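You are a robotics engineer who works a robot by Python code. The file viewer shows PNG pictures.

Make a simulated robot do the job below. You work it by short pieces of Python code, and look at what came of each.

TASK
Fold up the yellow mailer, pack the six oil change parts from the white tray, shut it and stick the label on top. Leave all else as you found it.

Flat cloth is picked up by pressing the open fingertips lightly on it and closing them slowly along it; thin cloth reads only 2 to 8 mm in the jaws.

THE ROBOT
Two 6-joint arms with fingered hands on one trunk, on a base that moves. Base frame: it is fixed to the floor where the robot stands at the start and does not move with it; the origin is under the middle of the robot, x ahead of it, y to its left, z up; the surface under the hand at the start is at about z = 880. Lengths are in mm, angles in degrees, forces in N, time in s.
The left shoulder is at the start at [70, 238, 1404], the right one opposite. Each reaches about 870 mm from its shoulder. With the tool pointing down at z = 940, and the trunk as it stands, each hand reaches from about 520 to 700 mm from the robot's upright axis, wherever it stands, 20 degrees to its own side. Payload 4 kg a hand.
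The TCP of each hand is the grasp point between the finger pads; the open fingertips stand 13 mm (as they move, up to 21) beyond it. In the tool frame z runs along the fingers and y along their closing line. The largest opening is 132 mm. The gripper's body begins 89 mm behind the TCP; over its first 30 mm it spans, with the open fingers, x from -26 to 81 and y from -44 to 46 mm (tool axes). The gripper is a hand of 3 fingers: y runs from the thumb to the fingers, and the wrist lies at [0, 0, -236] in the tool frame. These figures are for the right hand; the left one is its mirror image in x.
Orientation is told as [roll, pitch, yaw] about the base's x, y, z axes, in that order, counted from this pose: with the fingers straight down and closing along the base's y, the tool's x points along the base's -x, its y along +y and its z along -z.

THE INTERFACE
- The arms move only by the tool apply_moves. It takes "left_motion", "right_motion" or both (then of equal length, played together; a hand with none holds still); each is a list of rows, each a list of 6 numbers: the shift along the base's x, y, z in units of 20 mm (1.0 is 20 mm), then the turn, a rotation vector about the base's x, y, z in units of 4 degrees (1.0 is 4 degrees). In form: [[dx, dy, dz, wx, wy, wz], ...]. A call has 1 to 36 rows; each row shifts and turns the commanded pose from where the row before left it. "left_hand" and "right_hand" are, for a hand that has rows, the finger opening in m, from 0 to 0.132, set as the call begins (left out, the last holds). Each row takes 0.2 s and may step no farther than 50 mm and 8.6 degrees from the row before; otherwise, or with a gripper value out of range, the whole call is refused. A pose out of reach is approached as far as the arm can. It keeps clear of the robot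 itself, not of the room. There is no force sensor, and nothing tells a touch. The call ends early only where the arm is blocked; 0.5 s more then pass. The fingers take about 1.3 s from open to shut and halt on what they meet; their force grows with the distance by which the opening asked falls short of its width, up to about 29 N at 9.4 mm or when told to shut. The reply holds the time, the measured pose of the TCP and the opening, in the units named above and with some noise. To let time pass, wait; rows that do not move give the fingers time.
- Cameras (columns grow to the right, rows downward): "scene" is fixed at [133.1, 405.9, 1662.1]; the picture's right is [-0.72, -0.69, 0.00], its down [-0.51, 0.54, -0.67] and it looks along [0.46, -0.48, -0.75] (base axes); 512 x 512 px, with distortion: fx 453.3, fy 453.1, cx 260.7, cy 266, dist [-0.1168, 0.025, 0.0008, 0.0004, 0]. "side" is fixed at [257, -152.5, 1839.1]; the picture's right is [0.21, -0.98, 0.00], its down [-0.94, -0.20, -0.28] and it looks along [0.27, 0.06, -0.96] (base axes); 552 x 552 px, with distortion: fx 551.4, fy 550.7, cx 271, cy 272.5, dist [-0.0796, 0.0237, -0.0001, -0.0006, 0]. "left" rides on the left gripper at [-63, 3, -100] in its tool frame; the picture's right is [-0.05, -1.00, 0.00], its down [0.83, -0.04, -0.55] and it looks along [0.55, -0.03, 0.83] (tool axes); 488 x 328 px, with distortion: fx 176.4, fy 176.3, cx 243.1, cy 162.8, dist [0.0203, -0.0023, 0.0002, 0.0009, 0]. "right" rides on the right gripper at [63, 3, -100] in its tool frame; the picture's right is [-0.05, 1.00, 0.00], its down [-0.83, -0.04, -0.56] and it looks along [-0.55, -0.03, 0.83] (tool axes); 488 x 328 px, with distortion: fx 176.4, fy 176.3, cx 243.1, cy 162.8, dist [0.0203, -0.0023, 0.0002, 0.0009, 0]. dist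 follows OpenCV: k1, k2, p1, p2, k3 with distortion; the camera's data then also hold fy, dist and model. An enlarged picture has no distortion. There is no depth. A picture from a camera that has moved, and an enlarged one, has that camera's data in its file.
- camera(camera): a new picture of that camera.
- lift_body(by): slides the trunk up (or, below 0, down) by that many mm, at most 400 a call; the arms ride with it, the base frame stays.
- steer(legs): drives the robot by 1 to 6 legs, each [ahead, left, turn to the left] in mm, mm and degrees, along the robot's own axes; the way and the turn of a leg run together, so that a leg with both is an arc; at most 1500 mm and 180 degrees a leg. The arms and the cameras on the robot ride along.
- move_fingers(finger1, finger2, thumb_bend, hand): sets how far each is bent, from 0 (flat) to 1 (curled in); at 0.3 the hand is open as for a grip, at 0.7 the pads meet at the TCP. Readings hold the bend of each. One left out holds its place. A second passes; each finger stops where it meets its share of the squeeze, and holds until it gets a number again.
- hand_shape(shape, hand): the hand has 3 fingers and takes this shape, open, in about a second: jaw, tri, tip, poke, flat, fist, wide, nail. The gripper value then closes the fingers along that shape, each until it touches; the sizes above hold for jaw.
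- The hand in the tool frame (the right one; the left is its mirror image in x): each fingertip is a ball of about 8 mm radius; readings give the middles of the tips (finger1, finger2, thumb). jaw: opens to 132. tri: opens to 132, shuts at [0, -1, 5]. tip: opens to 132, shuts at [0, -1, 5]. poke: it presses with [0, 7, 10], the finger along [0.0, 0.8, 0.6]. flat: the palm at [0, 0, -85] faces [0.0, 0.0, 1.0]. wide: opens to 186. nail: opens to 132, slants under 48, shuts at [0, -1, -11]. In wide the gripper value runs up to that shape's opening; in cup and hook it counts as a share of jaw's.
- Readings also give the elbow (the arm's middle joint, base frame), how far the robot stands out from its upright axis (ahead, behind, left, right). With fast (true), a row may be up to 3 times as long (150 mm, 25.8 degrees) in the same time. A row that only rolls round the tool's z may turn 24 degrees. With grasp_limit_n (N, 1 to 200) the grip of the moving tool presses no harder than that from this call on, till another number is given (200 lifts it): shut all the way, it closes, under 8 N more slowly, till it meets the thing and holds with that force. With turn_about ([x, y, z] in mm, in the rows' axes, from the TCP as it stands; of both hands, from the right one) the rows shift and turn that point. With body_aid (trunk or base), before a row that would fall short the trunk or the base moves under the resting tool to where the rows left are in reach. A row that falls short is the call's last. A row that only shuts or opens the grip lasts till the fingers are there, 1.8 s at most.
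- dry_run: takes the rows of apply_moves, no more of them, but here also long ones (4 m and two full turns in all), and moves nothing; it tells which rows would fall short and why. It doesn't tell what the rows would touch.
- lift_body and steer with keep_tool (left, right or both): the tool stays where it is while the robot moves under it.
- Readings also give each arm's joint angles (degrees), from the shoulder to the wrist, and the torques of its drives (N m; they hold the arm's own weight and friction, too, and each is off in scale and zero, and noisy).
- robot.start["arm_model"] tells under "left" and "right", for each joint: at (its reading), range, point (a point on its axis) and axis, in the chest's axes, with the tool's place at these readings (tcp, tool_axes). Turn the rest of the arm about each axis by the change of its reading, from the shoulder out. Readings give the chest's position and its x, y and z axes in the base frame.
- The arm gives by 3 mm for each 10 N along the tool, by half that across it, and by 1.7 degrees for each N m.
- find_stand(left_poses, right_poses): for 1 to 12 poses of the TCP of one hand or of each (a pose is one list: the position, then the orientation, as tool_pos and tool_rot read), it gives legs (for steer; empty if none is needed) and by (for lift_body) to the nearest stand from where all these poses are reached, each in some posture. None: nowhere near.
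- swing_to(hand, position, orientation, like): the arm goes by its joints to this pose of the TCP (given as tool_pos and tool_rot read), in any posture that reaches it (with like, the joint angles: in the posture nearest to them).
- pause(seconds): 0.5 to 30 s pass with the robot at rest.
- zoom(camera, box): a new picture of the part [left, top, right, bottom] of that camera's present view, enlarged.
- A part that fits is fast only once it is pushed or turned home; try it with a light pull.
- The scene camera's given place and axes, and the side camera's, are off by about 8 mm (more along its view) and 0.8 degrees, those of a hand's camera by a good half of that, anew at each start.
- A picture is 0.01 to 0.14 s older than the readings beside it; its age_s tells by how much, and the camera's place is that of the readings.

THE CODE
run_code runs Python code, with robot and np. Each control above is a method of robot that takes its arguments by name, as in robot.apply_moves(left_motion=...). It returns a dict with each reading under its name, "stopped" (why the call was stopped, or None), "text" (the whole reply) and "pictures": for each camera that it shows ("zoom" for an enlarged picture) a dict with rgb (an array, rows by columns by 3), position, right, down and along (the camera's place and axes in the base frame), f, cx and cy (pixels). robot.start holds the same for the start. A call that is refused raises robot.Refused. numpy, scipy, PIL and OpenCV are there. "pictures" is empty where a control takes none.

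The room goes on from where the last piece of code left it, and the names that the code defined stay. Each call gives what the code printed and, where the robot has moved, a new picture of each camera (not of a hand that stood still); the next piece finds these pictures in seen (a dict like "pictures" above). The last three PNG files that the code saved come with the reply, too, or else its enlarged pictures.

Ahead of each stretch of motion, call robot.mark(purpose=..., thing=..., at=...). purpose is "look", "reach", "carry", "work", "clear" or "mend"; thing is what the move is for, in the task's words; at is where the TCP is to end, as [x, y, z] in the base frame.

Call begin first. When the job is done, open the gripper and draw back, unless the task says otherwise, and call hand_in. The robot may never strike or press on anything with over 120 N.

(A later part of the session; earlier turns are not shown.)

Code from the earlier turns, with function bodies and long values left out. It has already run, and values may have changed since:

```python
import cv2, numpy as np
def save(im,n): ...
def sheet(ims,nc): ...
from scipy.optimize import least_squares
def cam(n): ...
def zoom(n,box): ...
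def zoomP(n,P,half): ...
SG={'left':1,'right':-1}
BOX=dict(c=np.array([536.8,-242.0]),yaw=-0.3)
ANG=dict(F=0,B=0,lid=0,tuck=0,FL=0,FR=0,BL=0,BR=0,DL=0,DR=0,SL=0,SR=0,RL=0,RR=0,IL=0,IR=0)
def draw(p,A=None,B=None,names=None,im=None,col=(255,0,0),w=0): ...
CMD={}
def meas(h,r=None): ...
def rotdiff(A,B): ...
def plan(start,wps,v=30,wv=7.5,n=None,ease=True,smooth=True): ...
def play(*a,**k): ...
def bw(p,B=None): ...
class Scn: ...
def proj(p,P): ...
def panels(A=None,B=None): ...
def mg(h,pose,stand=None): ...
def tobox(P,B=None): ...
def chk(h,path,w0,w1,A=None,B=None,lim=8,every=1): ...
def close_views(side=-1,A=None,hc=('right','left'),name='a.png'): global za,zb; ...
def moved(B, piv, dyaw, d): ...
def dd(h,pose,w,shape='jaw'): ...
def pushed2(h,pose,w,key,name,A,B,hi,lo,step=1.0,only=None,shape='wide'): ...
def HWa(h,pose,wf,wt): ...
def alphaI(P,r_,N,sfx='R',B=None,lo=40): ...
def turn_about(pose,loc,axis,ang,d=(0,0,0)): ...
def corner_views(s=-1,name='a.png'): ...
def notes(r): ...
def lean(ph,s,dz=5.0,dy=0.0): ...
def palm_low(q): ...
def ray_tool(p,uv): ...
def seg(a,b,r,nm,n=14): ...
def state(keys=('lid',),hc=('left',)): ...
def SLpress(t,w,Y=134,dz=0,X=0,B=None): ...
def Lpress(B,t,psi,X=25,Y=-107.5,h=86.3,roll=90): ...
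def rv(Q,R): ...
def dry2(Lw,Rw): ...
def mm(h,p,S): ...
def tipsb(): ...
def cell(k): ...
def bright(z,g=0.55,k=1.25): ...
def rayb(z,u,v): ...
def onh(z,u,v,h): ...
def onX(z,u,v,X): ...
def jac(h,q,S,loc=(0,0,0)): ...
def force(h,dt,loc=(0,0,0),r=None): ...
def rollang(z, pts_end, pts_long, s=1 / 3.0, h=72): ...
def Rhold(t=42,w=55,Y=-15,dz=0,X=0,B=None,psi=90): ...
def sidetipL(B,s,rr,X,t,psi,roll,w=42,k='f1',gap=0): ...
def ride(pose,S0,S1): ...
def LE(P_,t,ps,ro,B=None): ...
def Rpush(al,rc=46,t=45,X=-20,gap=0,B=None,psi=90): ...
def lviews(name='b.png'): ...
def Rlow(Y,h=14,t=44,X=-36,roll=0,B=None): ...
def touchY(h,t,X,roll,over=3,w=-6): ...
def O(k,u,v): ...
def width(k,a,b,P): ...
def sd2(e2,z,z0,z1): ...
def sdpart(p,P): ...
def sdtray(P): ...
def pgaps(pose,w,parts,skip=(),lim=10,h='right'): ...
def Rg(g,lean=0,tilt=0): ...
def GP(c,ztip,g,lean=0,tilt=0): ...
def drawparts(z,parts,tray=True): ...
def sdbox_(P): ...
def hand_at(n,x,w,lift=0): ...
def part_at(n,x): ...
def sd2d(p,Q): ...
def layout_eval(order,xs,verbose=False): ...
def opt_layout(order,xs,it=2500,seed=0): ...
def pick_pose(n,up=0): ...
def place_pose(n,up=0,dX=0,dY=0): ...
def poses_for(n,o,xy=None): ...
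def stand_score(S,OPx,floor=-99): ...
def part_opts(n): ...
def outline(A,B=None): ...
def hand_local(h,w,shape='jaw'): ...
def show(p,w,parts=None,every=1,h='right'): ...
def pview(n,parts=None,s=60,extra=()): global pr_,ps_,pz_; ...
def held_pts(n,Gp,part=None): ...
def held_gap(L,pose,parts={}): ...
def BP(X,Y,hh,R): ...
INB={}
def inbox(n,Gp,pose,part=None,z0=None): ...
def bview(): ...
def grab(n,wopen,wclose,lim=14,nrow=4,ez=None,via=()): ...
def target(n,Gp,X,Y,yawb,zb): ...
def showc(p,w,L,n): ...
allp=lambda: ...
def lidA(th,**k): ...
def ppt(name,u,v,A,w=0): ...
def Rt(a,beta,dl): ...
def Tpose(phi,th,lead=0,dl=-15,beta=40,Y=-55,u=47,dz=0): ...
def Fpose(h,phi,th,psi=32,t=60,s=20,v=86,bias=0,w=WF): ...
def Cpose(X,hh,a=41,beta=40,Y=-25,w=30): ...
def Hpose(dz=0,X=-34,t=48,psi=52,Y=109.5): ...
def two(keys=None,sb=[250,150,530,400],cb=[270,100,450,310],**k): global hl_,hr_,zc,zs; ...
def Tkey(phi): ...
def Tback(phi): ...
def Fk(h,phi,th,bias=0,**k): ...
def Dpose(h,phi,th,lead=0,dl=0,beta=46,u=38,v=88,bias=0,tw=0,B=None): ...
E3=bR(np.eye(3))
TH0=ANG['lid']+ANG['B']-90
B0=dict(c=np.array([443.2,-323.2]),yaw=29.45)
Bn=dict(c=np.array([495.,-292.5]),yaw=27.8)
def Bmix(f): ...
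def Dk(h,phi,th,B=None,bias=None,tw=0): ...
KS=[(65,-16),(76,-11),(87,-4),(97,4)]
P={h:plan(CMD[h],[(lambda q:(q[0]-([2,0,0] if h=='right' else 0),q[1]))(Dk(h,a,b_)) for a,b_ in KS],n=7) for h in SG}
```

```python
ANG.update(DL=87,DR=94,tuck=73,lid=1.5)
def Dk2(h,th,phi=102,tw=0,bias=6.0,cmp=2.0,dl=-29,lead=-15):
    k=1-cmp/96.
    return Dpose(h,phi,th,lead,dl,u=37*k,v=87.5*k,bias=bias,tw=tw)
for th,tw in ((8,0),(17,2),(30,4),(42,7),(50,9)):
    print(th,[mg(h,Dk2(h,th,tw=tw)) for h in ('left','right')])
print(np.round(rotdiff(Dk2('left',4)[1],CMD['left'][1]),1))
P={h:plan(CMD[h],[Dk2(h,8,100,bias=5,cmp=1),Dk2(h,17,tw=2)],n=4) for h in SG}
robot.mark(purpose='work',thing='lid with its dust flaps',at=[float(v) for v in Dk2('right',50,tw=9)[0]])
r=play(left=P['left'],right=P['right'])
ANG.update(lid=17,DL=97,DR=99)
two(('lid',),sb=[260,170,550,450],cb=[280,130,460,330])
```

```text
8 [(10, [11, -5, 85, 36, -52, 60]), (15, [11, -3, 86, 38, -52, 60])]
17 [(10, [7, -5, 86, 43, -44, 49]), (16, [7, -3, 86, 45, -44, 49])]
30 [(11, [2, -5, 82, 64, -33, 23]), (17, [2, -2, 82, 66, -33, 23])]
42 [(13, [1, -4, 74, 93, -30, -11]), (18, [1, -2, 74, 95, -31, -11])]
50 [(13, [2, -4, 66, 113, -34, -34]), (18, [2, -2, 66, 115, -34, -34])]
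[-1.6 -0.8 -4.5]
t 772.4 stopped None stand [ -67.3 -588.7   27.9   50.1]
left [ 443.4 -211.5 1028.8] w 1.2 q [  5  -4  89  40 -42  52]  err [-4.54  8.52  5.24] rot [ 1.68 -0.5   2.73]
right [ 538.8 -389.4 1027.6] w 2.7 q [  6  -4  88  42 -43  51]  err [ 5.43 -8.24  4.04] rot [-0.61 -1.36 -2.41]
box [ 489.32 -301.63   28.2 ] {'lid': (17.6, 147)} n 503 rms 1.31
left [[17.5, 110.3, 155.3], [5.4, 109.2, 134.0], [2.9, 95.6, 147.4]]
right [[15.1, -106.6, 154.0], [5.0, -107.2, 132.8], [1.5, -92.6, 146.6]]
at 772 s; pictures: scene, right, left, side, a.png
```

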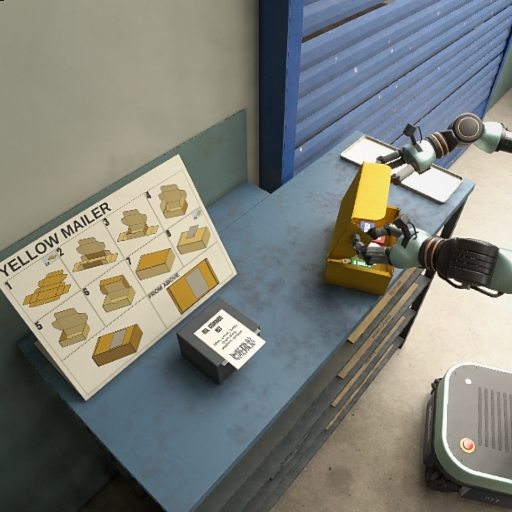

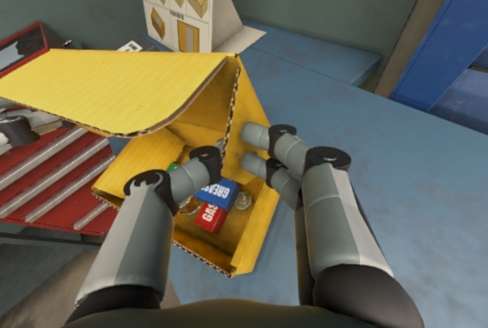

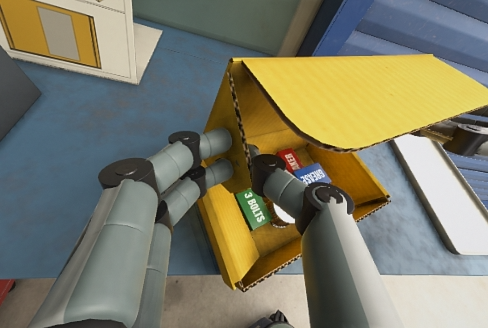

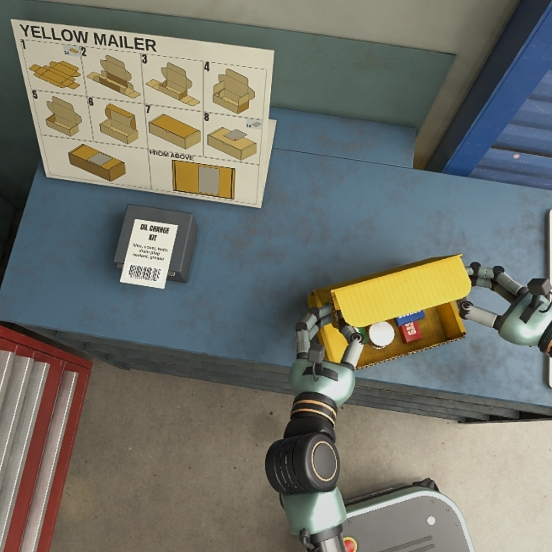

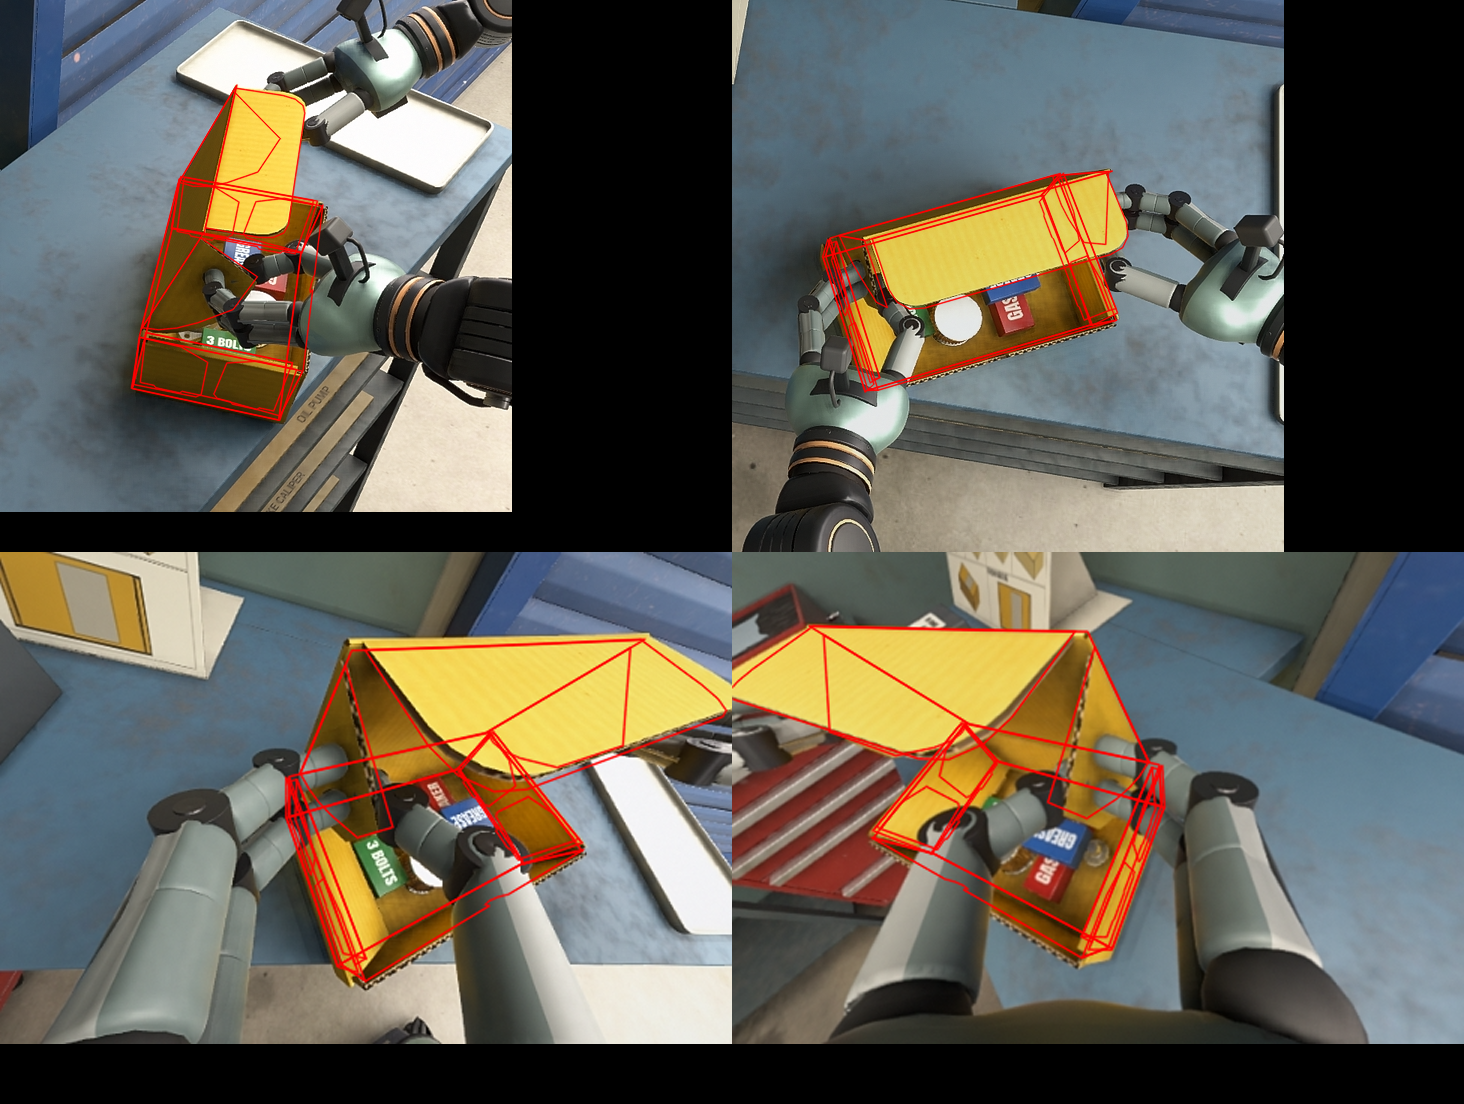

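```python
z1=zoom('side',[295,270,405,380]); z2=zoom('scene',[315,220,405,310]); z3=zoom('left',[165,150,405,311]); z4=zoom('right',[80,130,320,291])
big=lambda im,f=1.5:cv2.resize(im,None,fx=f,fy=f,interpolation=cv2.INTER_CUBIC)
save(sheet([z1['rgb'],z2['rgb'],big(z3['rgb']),big(z4['rgb'])],2),'a.png')
```

```text
at 772 s; pictures: a.png
```

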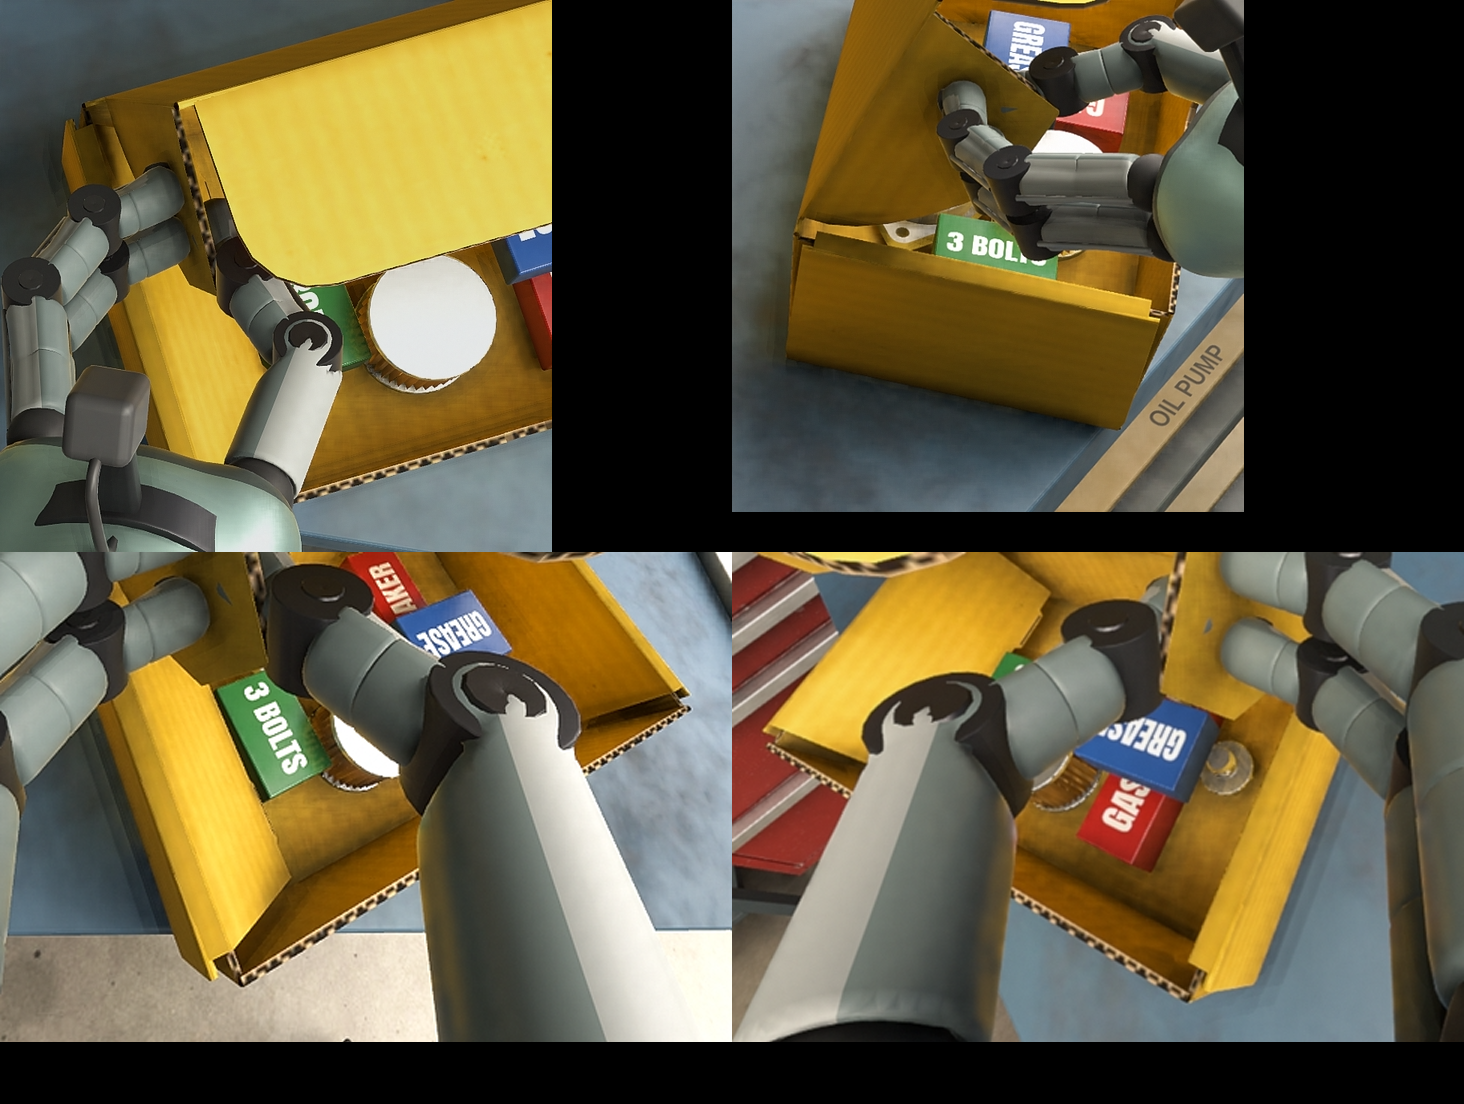

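```python
BOX.update(c=np.array([485.6,-303.3]),yaw=27.95)
def Dk3(h,phi,th,bias,cmp=0,tw=0):
    f=lambda ys:float(np.interp(phi,[0,50,75,96],ys)); k=1-cmp/96.
    return Dpose(h,phi,th,f([0,2,-5,-12]),f([16,-3,-16,-27]),u=37*k,v=88.3*k,bias=bias,tw=tw)
KS=[(97,14,4,-1.5),(85,8,2.5,-1),(71,3,1,-0.5),(58,-1,0,0)]
P={h:plan(CMD[h],[Dk3(h,*k) for k in KS],n=7) for h in SG}
print([mg('left',x)[0] for x in P['left']],[mg('right',x)[0] for x in P['right']])
robot.mark(purpose='mend',thing='left inner wall of the mailer',at=[float(v) for v in P['left'][-1][0]])
r=play(left=P['left'],right=P['right'])
ANG.update(lid=0,DL=58,DR=58,SL=87,RL=65,IL=98)
two(('lid',),sb=[260,170,550,450],cb=[280,130,460,330])
z1=zoom('side',[295,270,405,380]); z2=zoom('scene',[315,220,405,310]); z3=zoom('left',[165,130,405,291]); z4=zoom('right',[60,60,300,221])
save(sheet([z1['rgb'],z2['rgb'],big(z3['rgb']),big(z4['rgb'])],2),'b.png')
```

```text
[11, 13, 14, 15, 18, 21, 22] [17, 18, 20, 21, 23, 24, 24]
t 774.5 stopped None stand [ -67.2 -588.7   27.8   49. ]
left [ 459.7 -176.5 1044.8] w 0.2 q [ 21   0  82  31 -69  53]  err [0.54 0.23 2.83] rot [0.37 0.13 0.02]
right [ 577.  -395.5 1041.1] w 1.4 q [ 22   0  81  32 -69  52]  err [ 1.42  0.65 -0.87] rot [-0.12 -0.11 -0.2 ]
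box [ 484.82 -304.67   27.99] {'lid': (-1.9, 137)} n 620 rms 0.95
left [[53.6, 124.8, 169.2], [40.4, 135.2, 151.0], [37.5, 120.7, 163.3]]
right [[52.9, -122.7, 165.6], [38.8, -132.0, 148.3], [35.6, -117.1, 160.1]]
at 775 s; pictures: scene, right, left, side, a.png, b.png
```

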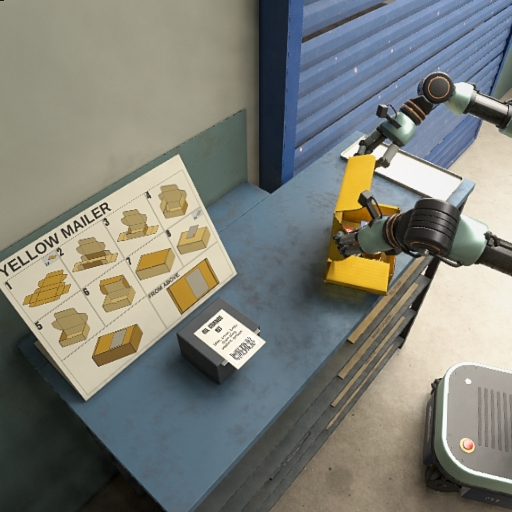

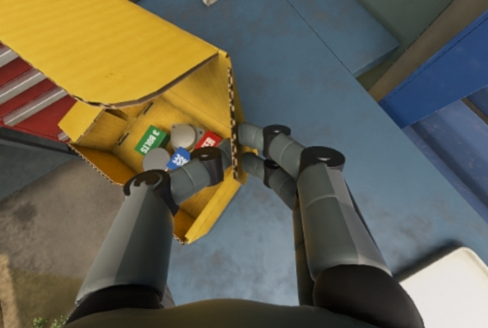

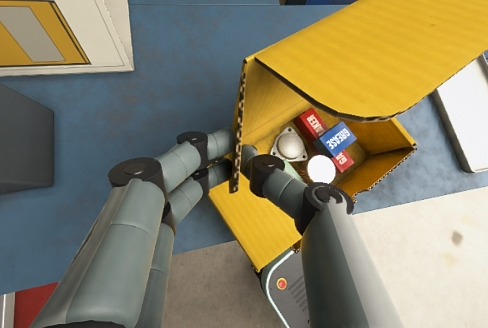

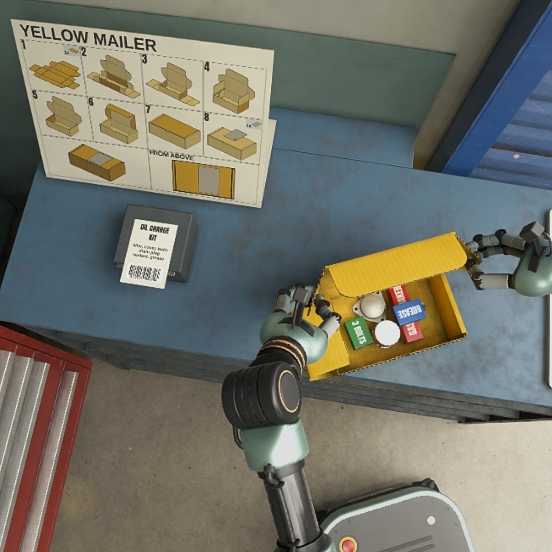

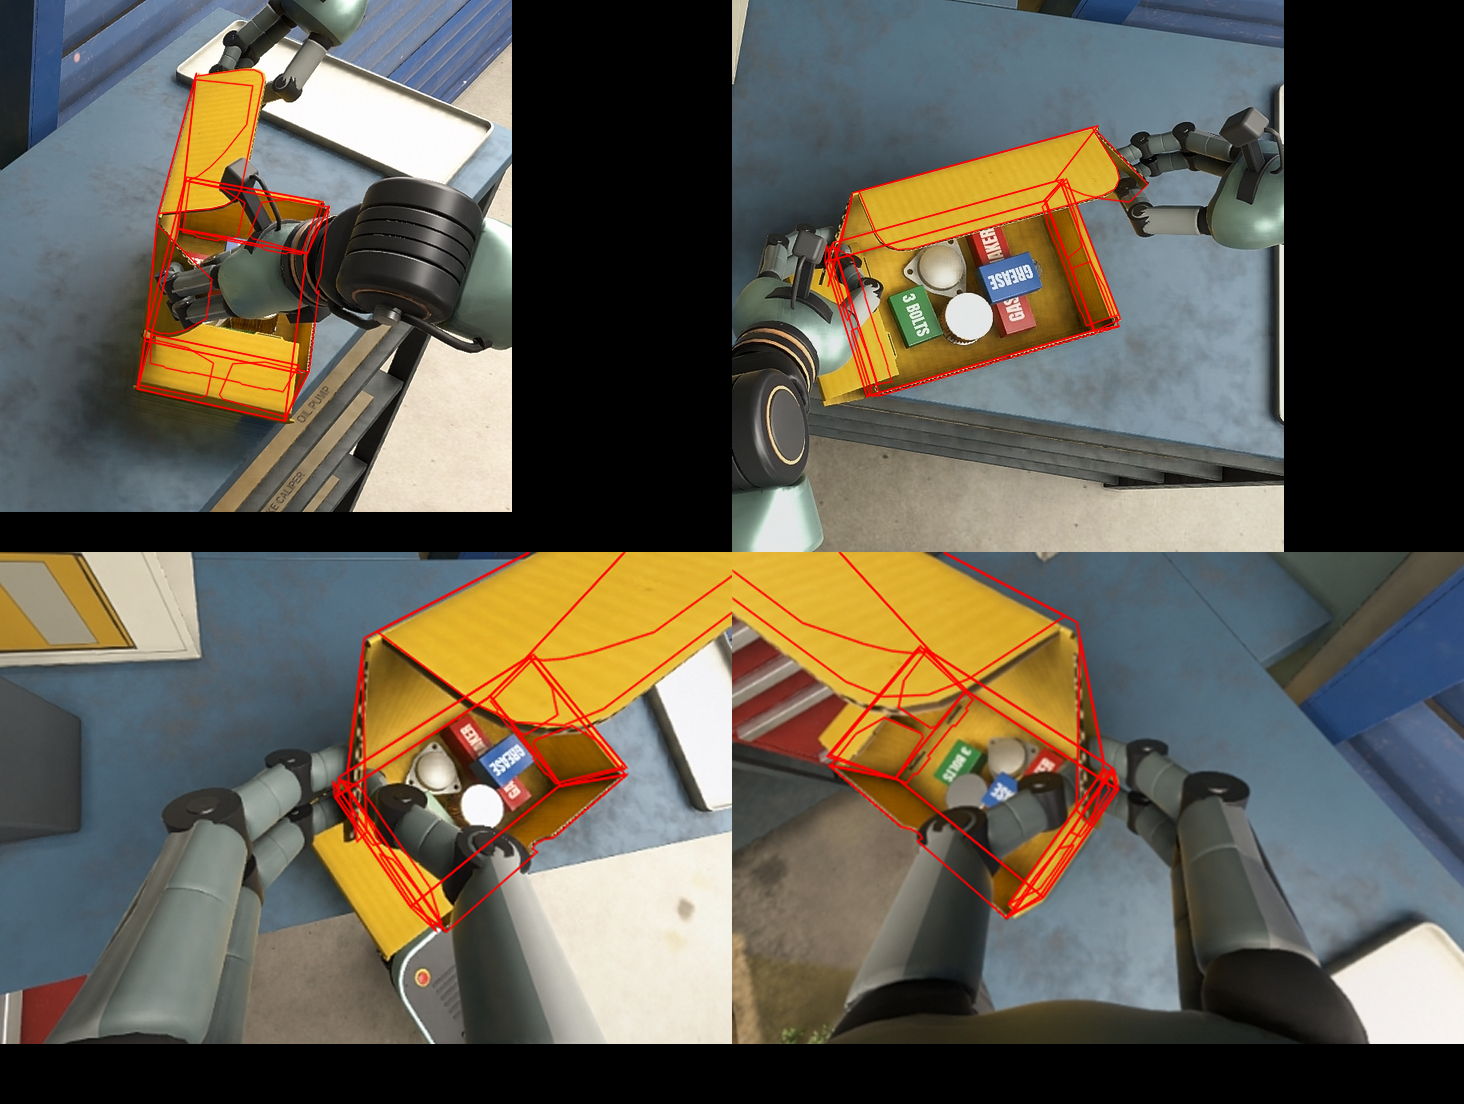

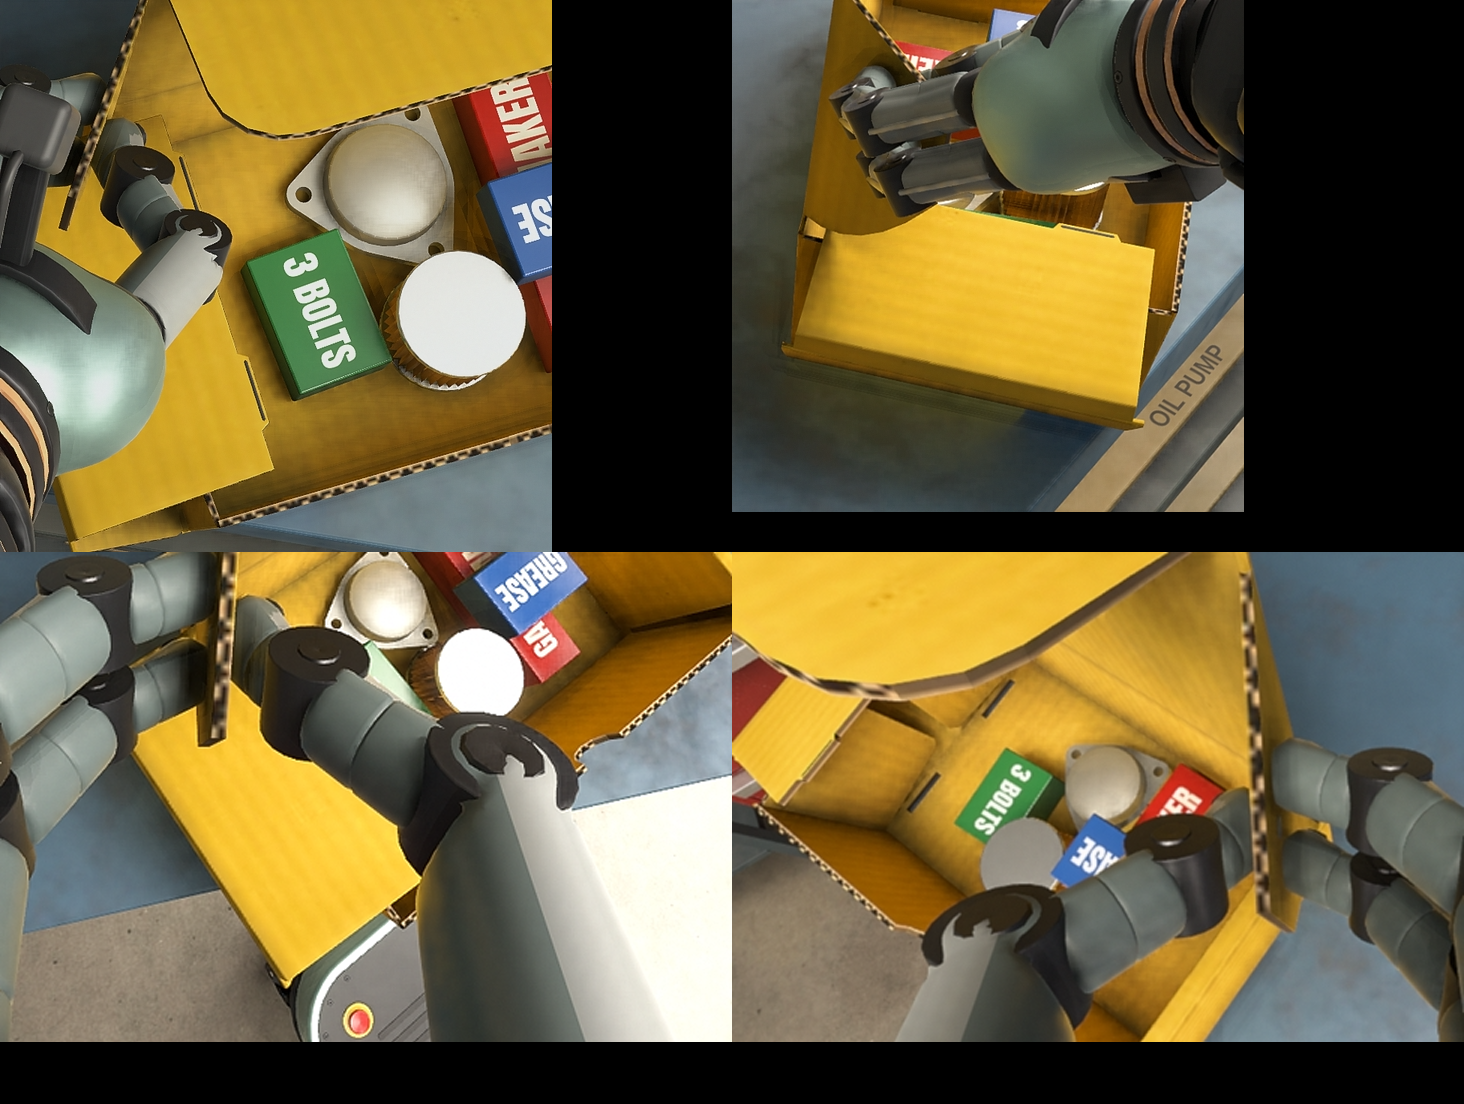

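```python
import inspect
save(sheet([cam('scene')['rgb'],cam('side')['rgb']],2),'a.png')
save(sheet([big(cam('left')['rgb']) if False else cv2.resize(cam('left')['rgb'],None,fx=2,fy=2,interpolation=cv2.INTER_CUBIC),cv2.resize(cam('right')['rgb'],None,fx=2,fy=2,interpolation=cv2.INTER_CUBIC)],1),'b.png')
save(sheet([zoomP('side',bw((0,105,50)),50)['rgb'],zoomP('scene',bw((0,110,40)),45)['rgb']],2),'c.png')
```

```text
at 775 s; pictures: a.png, b.png, c.png
```

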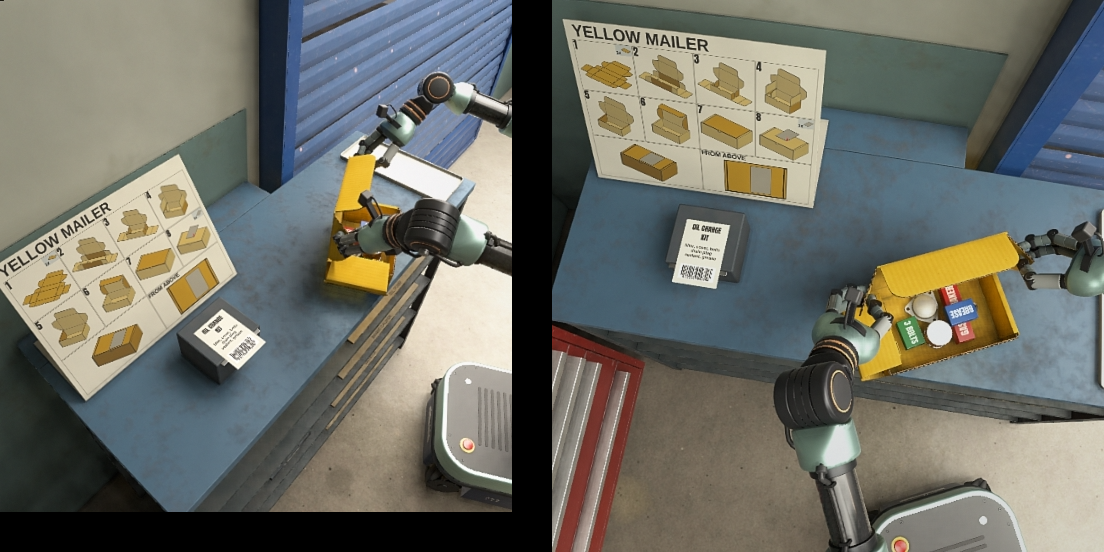

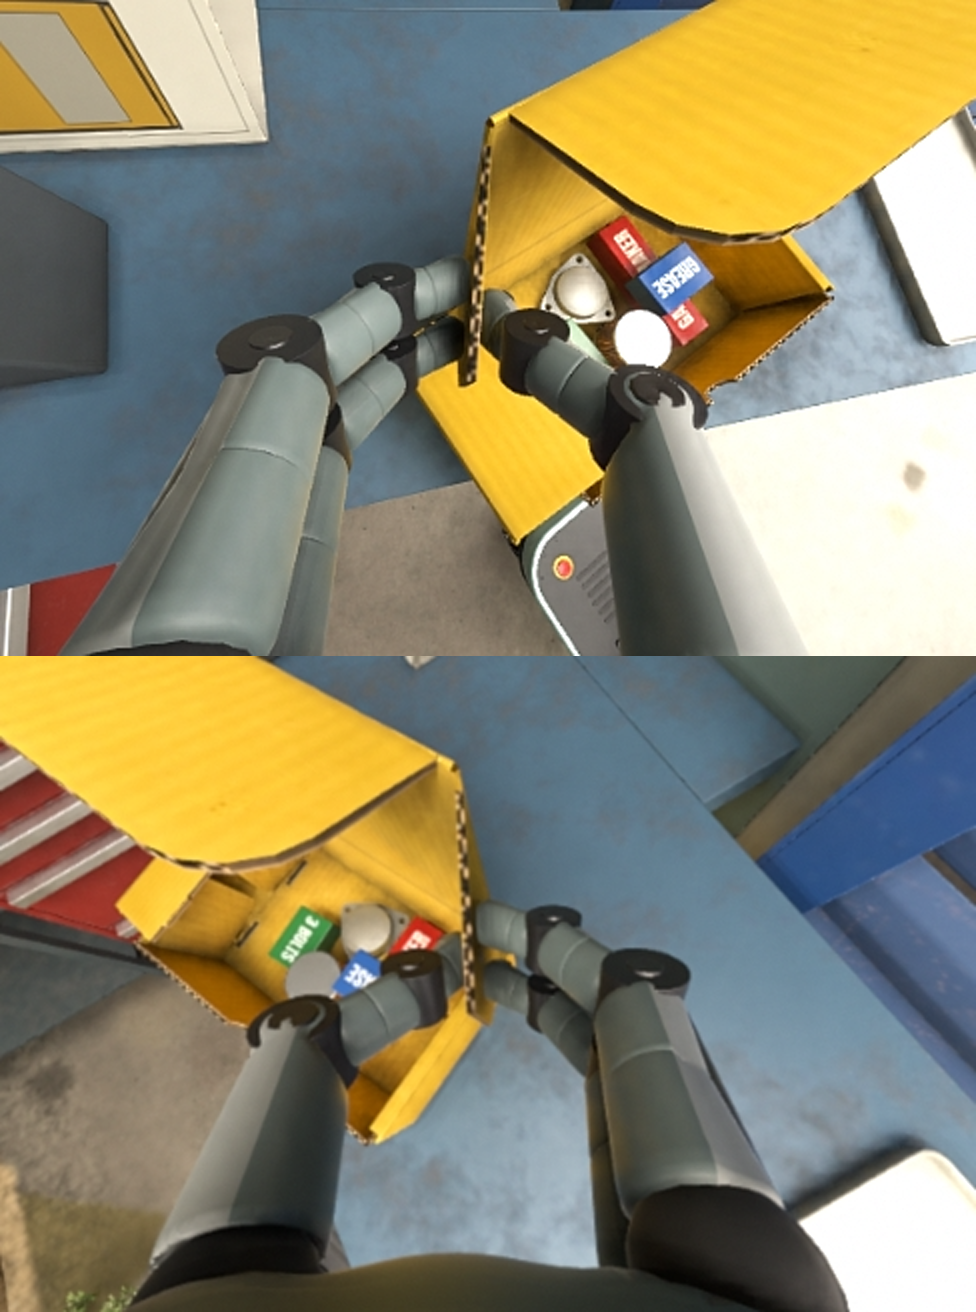

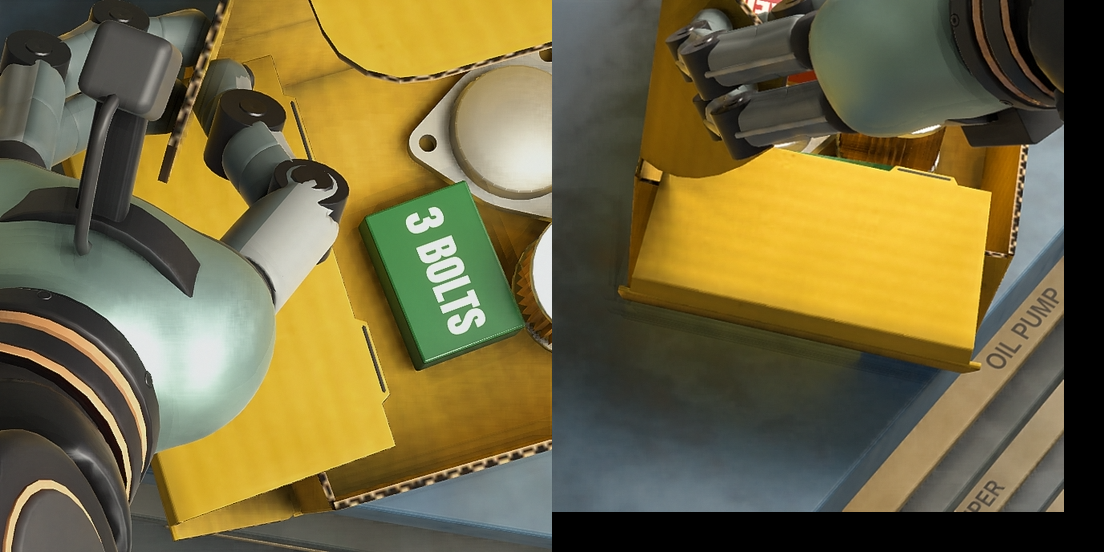

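```python
z1=zoomP('side',bw((0,105,50)),50); z2=zoomP('scene',bw((0,110,40)),45); z3=zoom('right',[50,85,190,180]); z4=zoom('left',[190,150,330,290])
obs=[(z1,'IL',(66.8,60.7),(394,444)),(z1,'IL',(0,63.3),(167,512)),(z1,'SL',(69.5,67.4),(174,539)),
     (z2,'IL',(66.8,60.7),(991-552,192)),(z2,'IL',(0,63.3),(976-552,345)),(z2,'IL',(0,-63.3),(632-552,273)),(z2,'SL',(69.5,67.4),(981-552,368)),(z2,'SL',(69.5,-67.4),(618-552,289))]
def res_(x):
    A={**ANG,'SL':x[0],'RL':x[1],'IL':x[2]}; PP=panels(A); o=[]
    for z,n,uv,px in obs:
        Rp,t,_=PP[n]; o+=list(proj(z,t+Rp@[uv[0],uv[1],0])[0]-px)
    return np.array(o)
s=least_squares(res_,[55,65,50]); print(s.x,np.round(s.fun))
ANG.update(SL=s.x[0],RL=s.x[1],IL=s.x[2])
save(sheet([draw(z1),draw(z2),draw(z4)],3),'a.png')
save(sheet([cv2.resize(bright(z3,0.7,1.1),None,fx=2,fy=2,interpolation=cv2.INTER_CUBIC),cv2.resize(draw(z3),None,fx=2,fy=2,interpolation=cv2.INTER_CUBIC)],1),'b.png')
for n in ('SL','RL','IL','FL','BL'):
    Rp,t,poly=panels()[n]; print(n,[np.round(tobox(t+Rp@[u,v,0])).astype(int).tolist() for u,v in poly][:6])
```

```text
[50.59 47.81 65.96] [-2.  2. 11.  9.  4. -2. -0.  1. -5.  6.  1.  4. -3. -2.  2. -1.]
SL [[-67, 113, 1], [-67, 157, 55], [67, 157, 55], [67, 113, 1]]
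RL [[-63, 157, 55], [-63, 156, 62], [63, 156, 62], [63, 157, 55]]
IL [[-63, 156, 62], [-61, 92, 80], [-48, 92, 80], [-46, 89, 80], [-24, 89, 80], [-22, 92, 80]]
FL [[-67, 111, 4], [-10, 111, 10], [-6, 111, 15], [-10, 111, 58], [-36, 111, 69], [-73, 111, 68]]
BL [[67, 111, 4], [9, 111, 6], [5, 111, 10], [6, 111, 54], [31, 111, 67], [68, 111, 68]]
at 775 s; pictures: a.png, b.png
```

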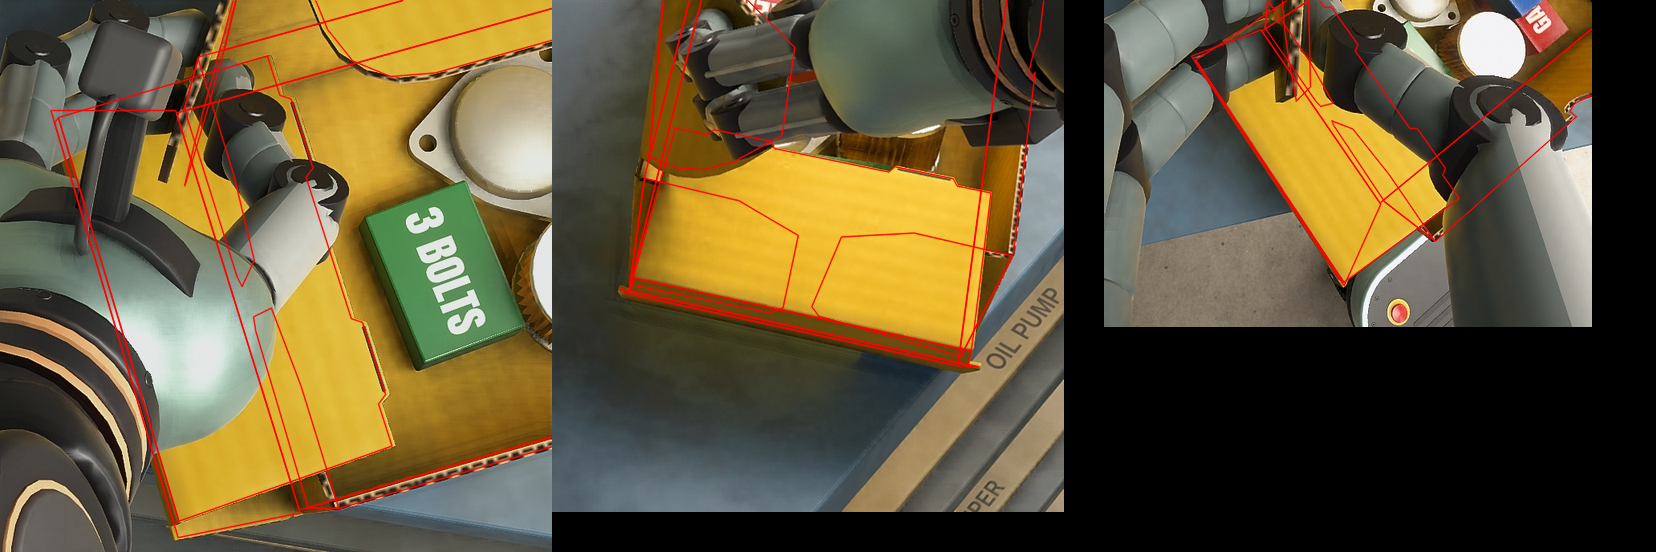

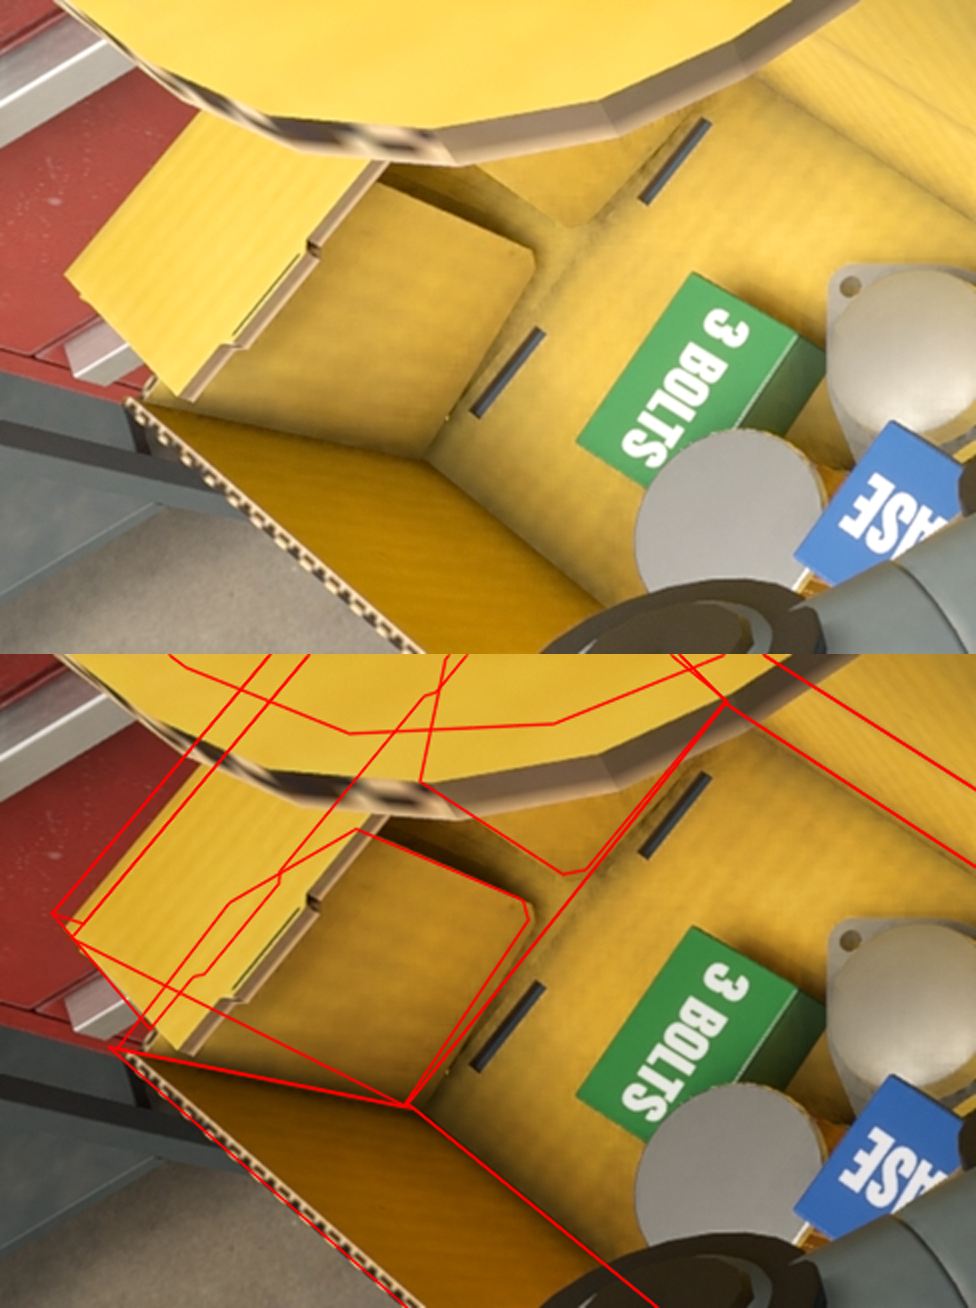

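```python
print({n:{k:(np.round(v,1) if not isinstance(v,str) else v) for k,v in p.items()} for n,p in INB.items()})
for n,p in INB.items(): print(n,np.round(tobox(np.r_[p['c'],p['z0']]),1),round(p['yaw']-BOX['yaw'],1))
z1=zoomP('side',bw((0,20,20)),48); z5=zoomP('side',bw((0,-90,20)),40)
z3=zoom('right',[90,95,230,190]); z4=zoom('left',[250,90,420,210])
save(sheet([cv2.resize(drawparts(z1,INB,False),None,fx=1.6,fy=1.6,interpolation=cv2.INTER_CUBIC),cv2.resize(bright(z5,0.6,1.15),None,fx=1.6,fy=1.6,interpolation=cv2.INTER_CUBIC)],2),'a.png')
save(sheet([cv2.resize(drawparts(z,INB,False),None,fx=1.8,fy=1.8,interpolation=cv2.INTER_CUBIC) for z in (z3,z4)],2),'b.png')
```

```text
{'cover': {'k': 'cover', 'c': array([ 526.1, -286.9]), 'yaw': np.float64(109.2), 'z0': np.float64(882.7), 'h': np.int64(15), 'n': 'cover'}, 'red': {'k': 'box', 'c': array([ 529.2, -346.5]), 'yaw': np.float64(-64.8), 's': array([ 29.4, 107.9]), 'z0': np.float64(883.6), 'h': np.float64(22.3), 'n': 'red'}, 'plug': {'k': 'plug', 'c': array([ 540.6, -373.8]), 'yaw': np.float64(24.9), 'z0': np.float64(883.6), 'h': np.float64(21.6), 'n': 'plug'}, 'blue': {'k': 'box', 'c': array([ 521.9, -351.1]), 'yaw': np.float64(24.6), 's': array([34.2, 48.4]), 'z0': np.float64(905.9), 'h': np.float64(18.5), 'n': 'blue'}, 'filter': {'k': 'cyl', 'c': array([ 478.1, -289.1]), 'yaw': np.float64(92.7), 'r': np.int64(22), 'z0': np.float64(883.6), 'h': np.float64(33.4), 'n': 'filter'}, 'green': {'k': 'box', 'c': array([ 474.7, -242.2]), 'yaw': np.float64(25.1), 's': array([49.1, 33.6]), 'z0': np.float64(883.6), 'h': np.float64(17.1), 'n': 'green'}}
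cover [44.8 -3.7  2.5] 81.2
red [ 19.6 -57.8   3.4] -92.8
plug [ 16.8 -87.2   3.4] -3.1
blue [ 11.  -58.4  25.7] -3.4
filter [ 1.3 16.9  3.4] 64.7
green [20.4 59.9  3.4] -2.9
at 775 s; pictures: a.png, b.png
```

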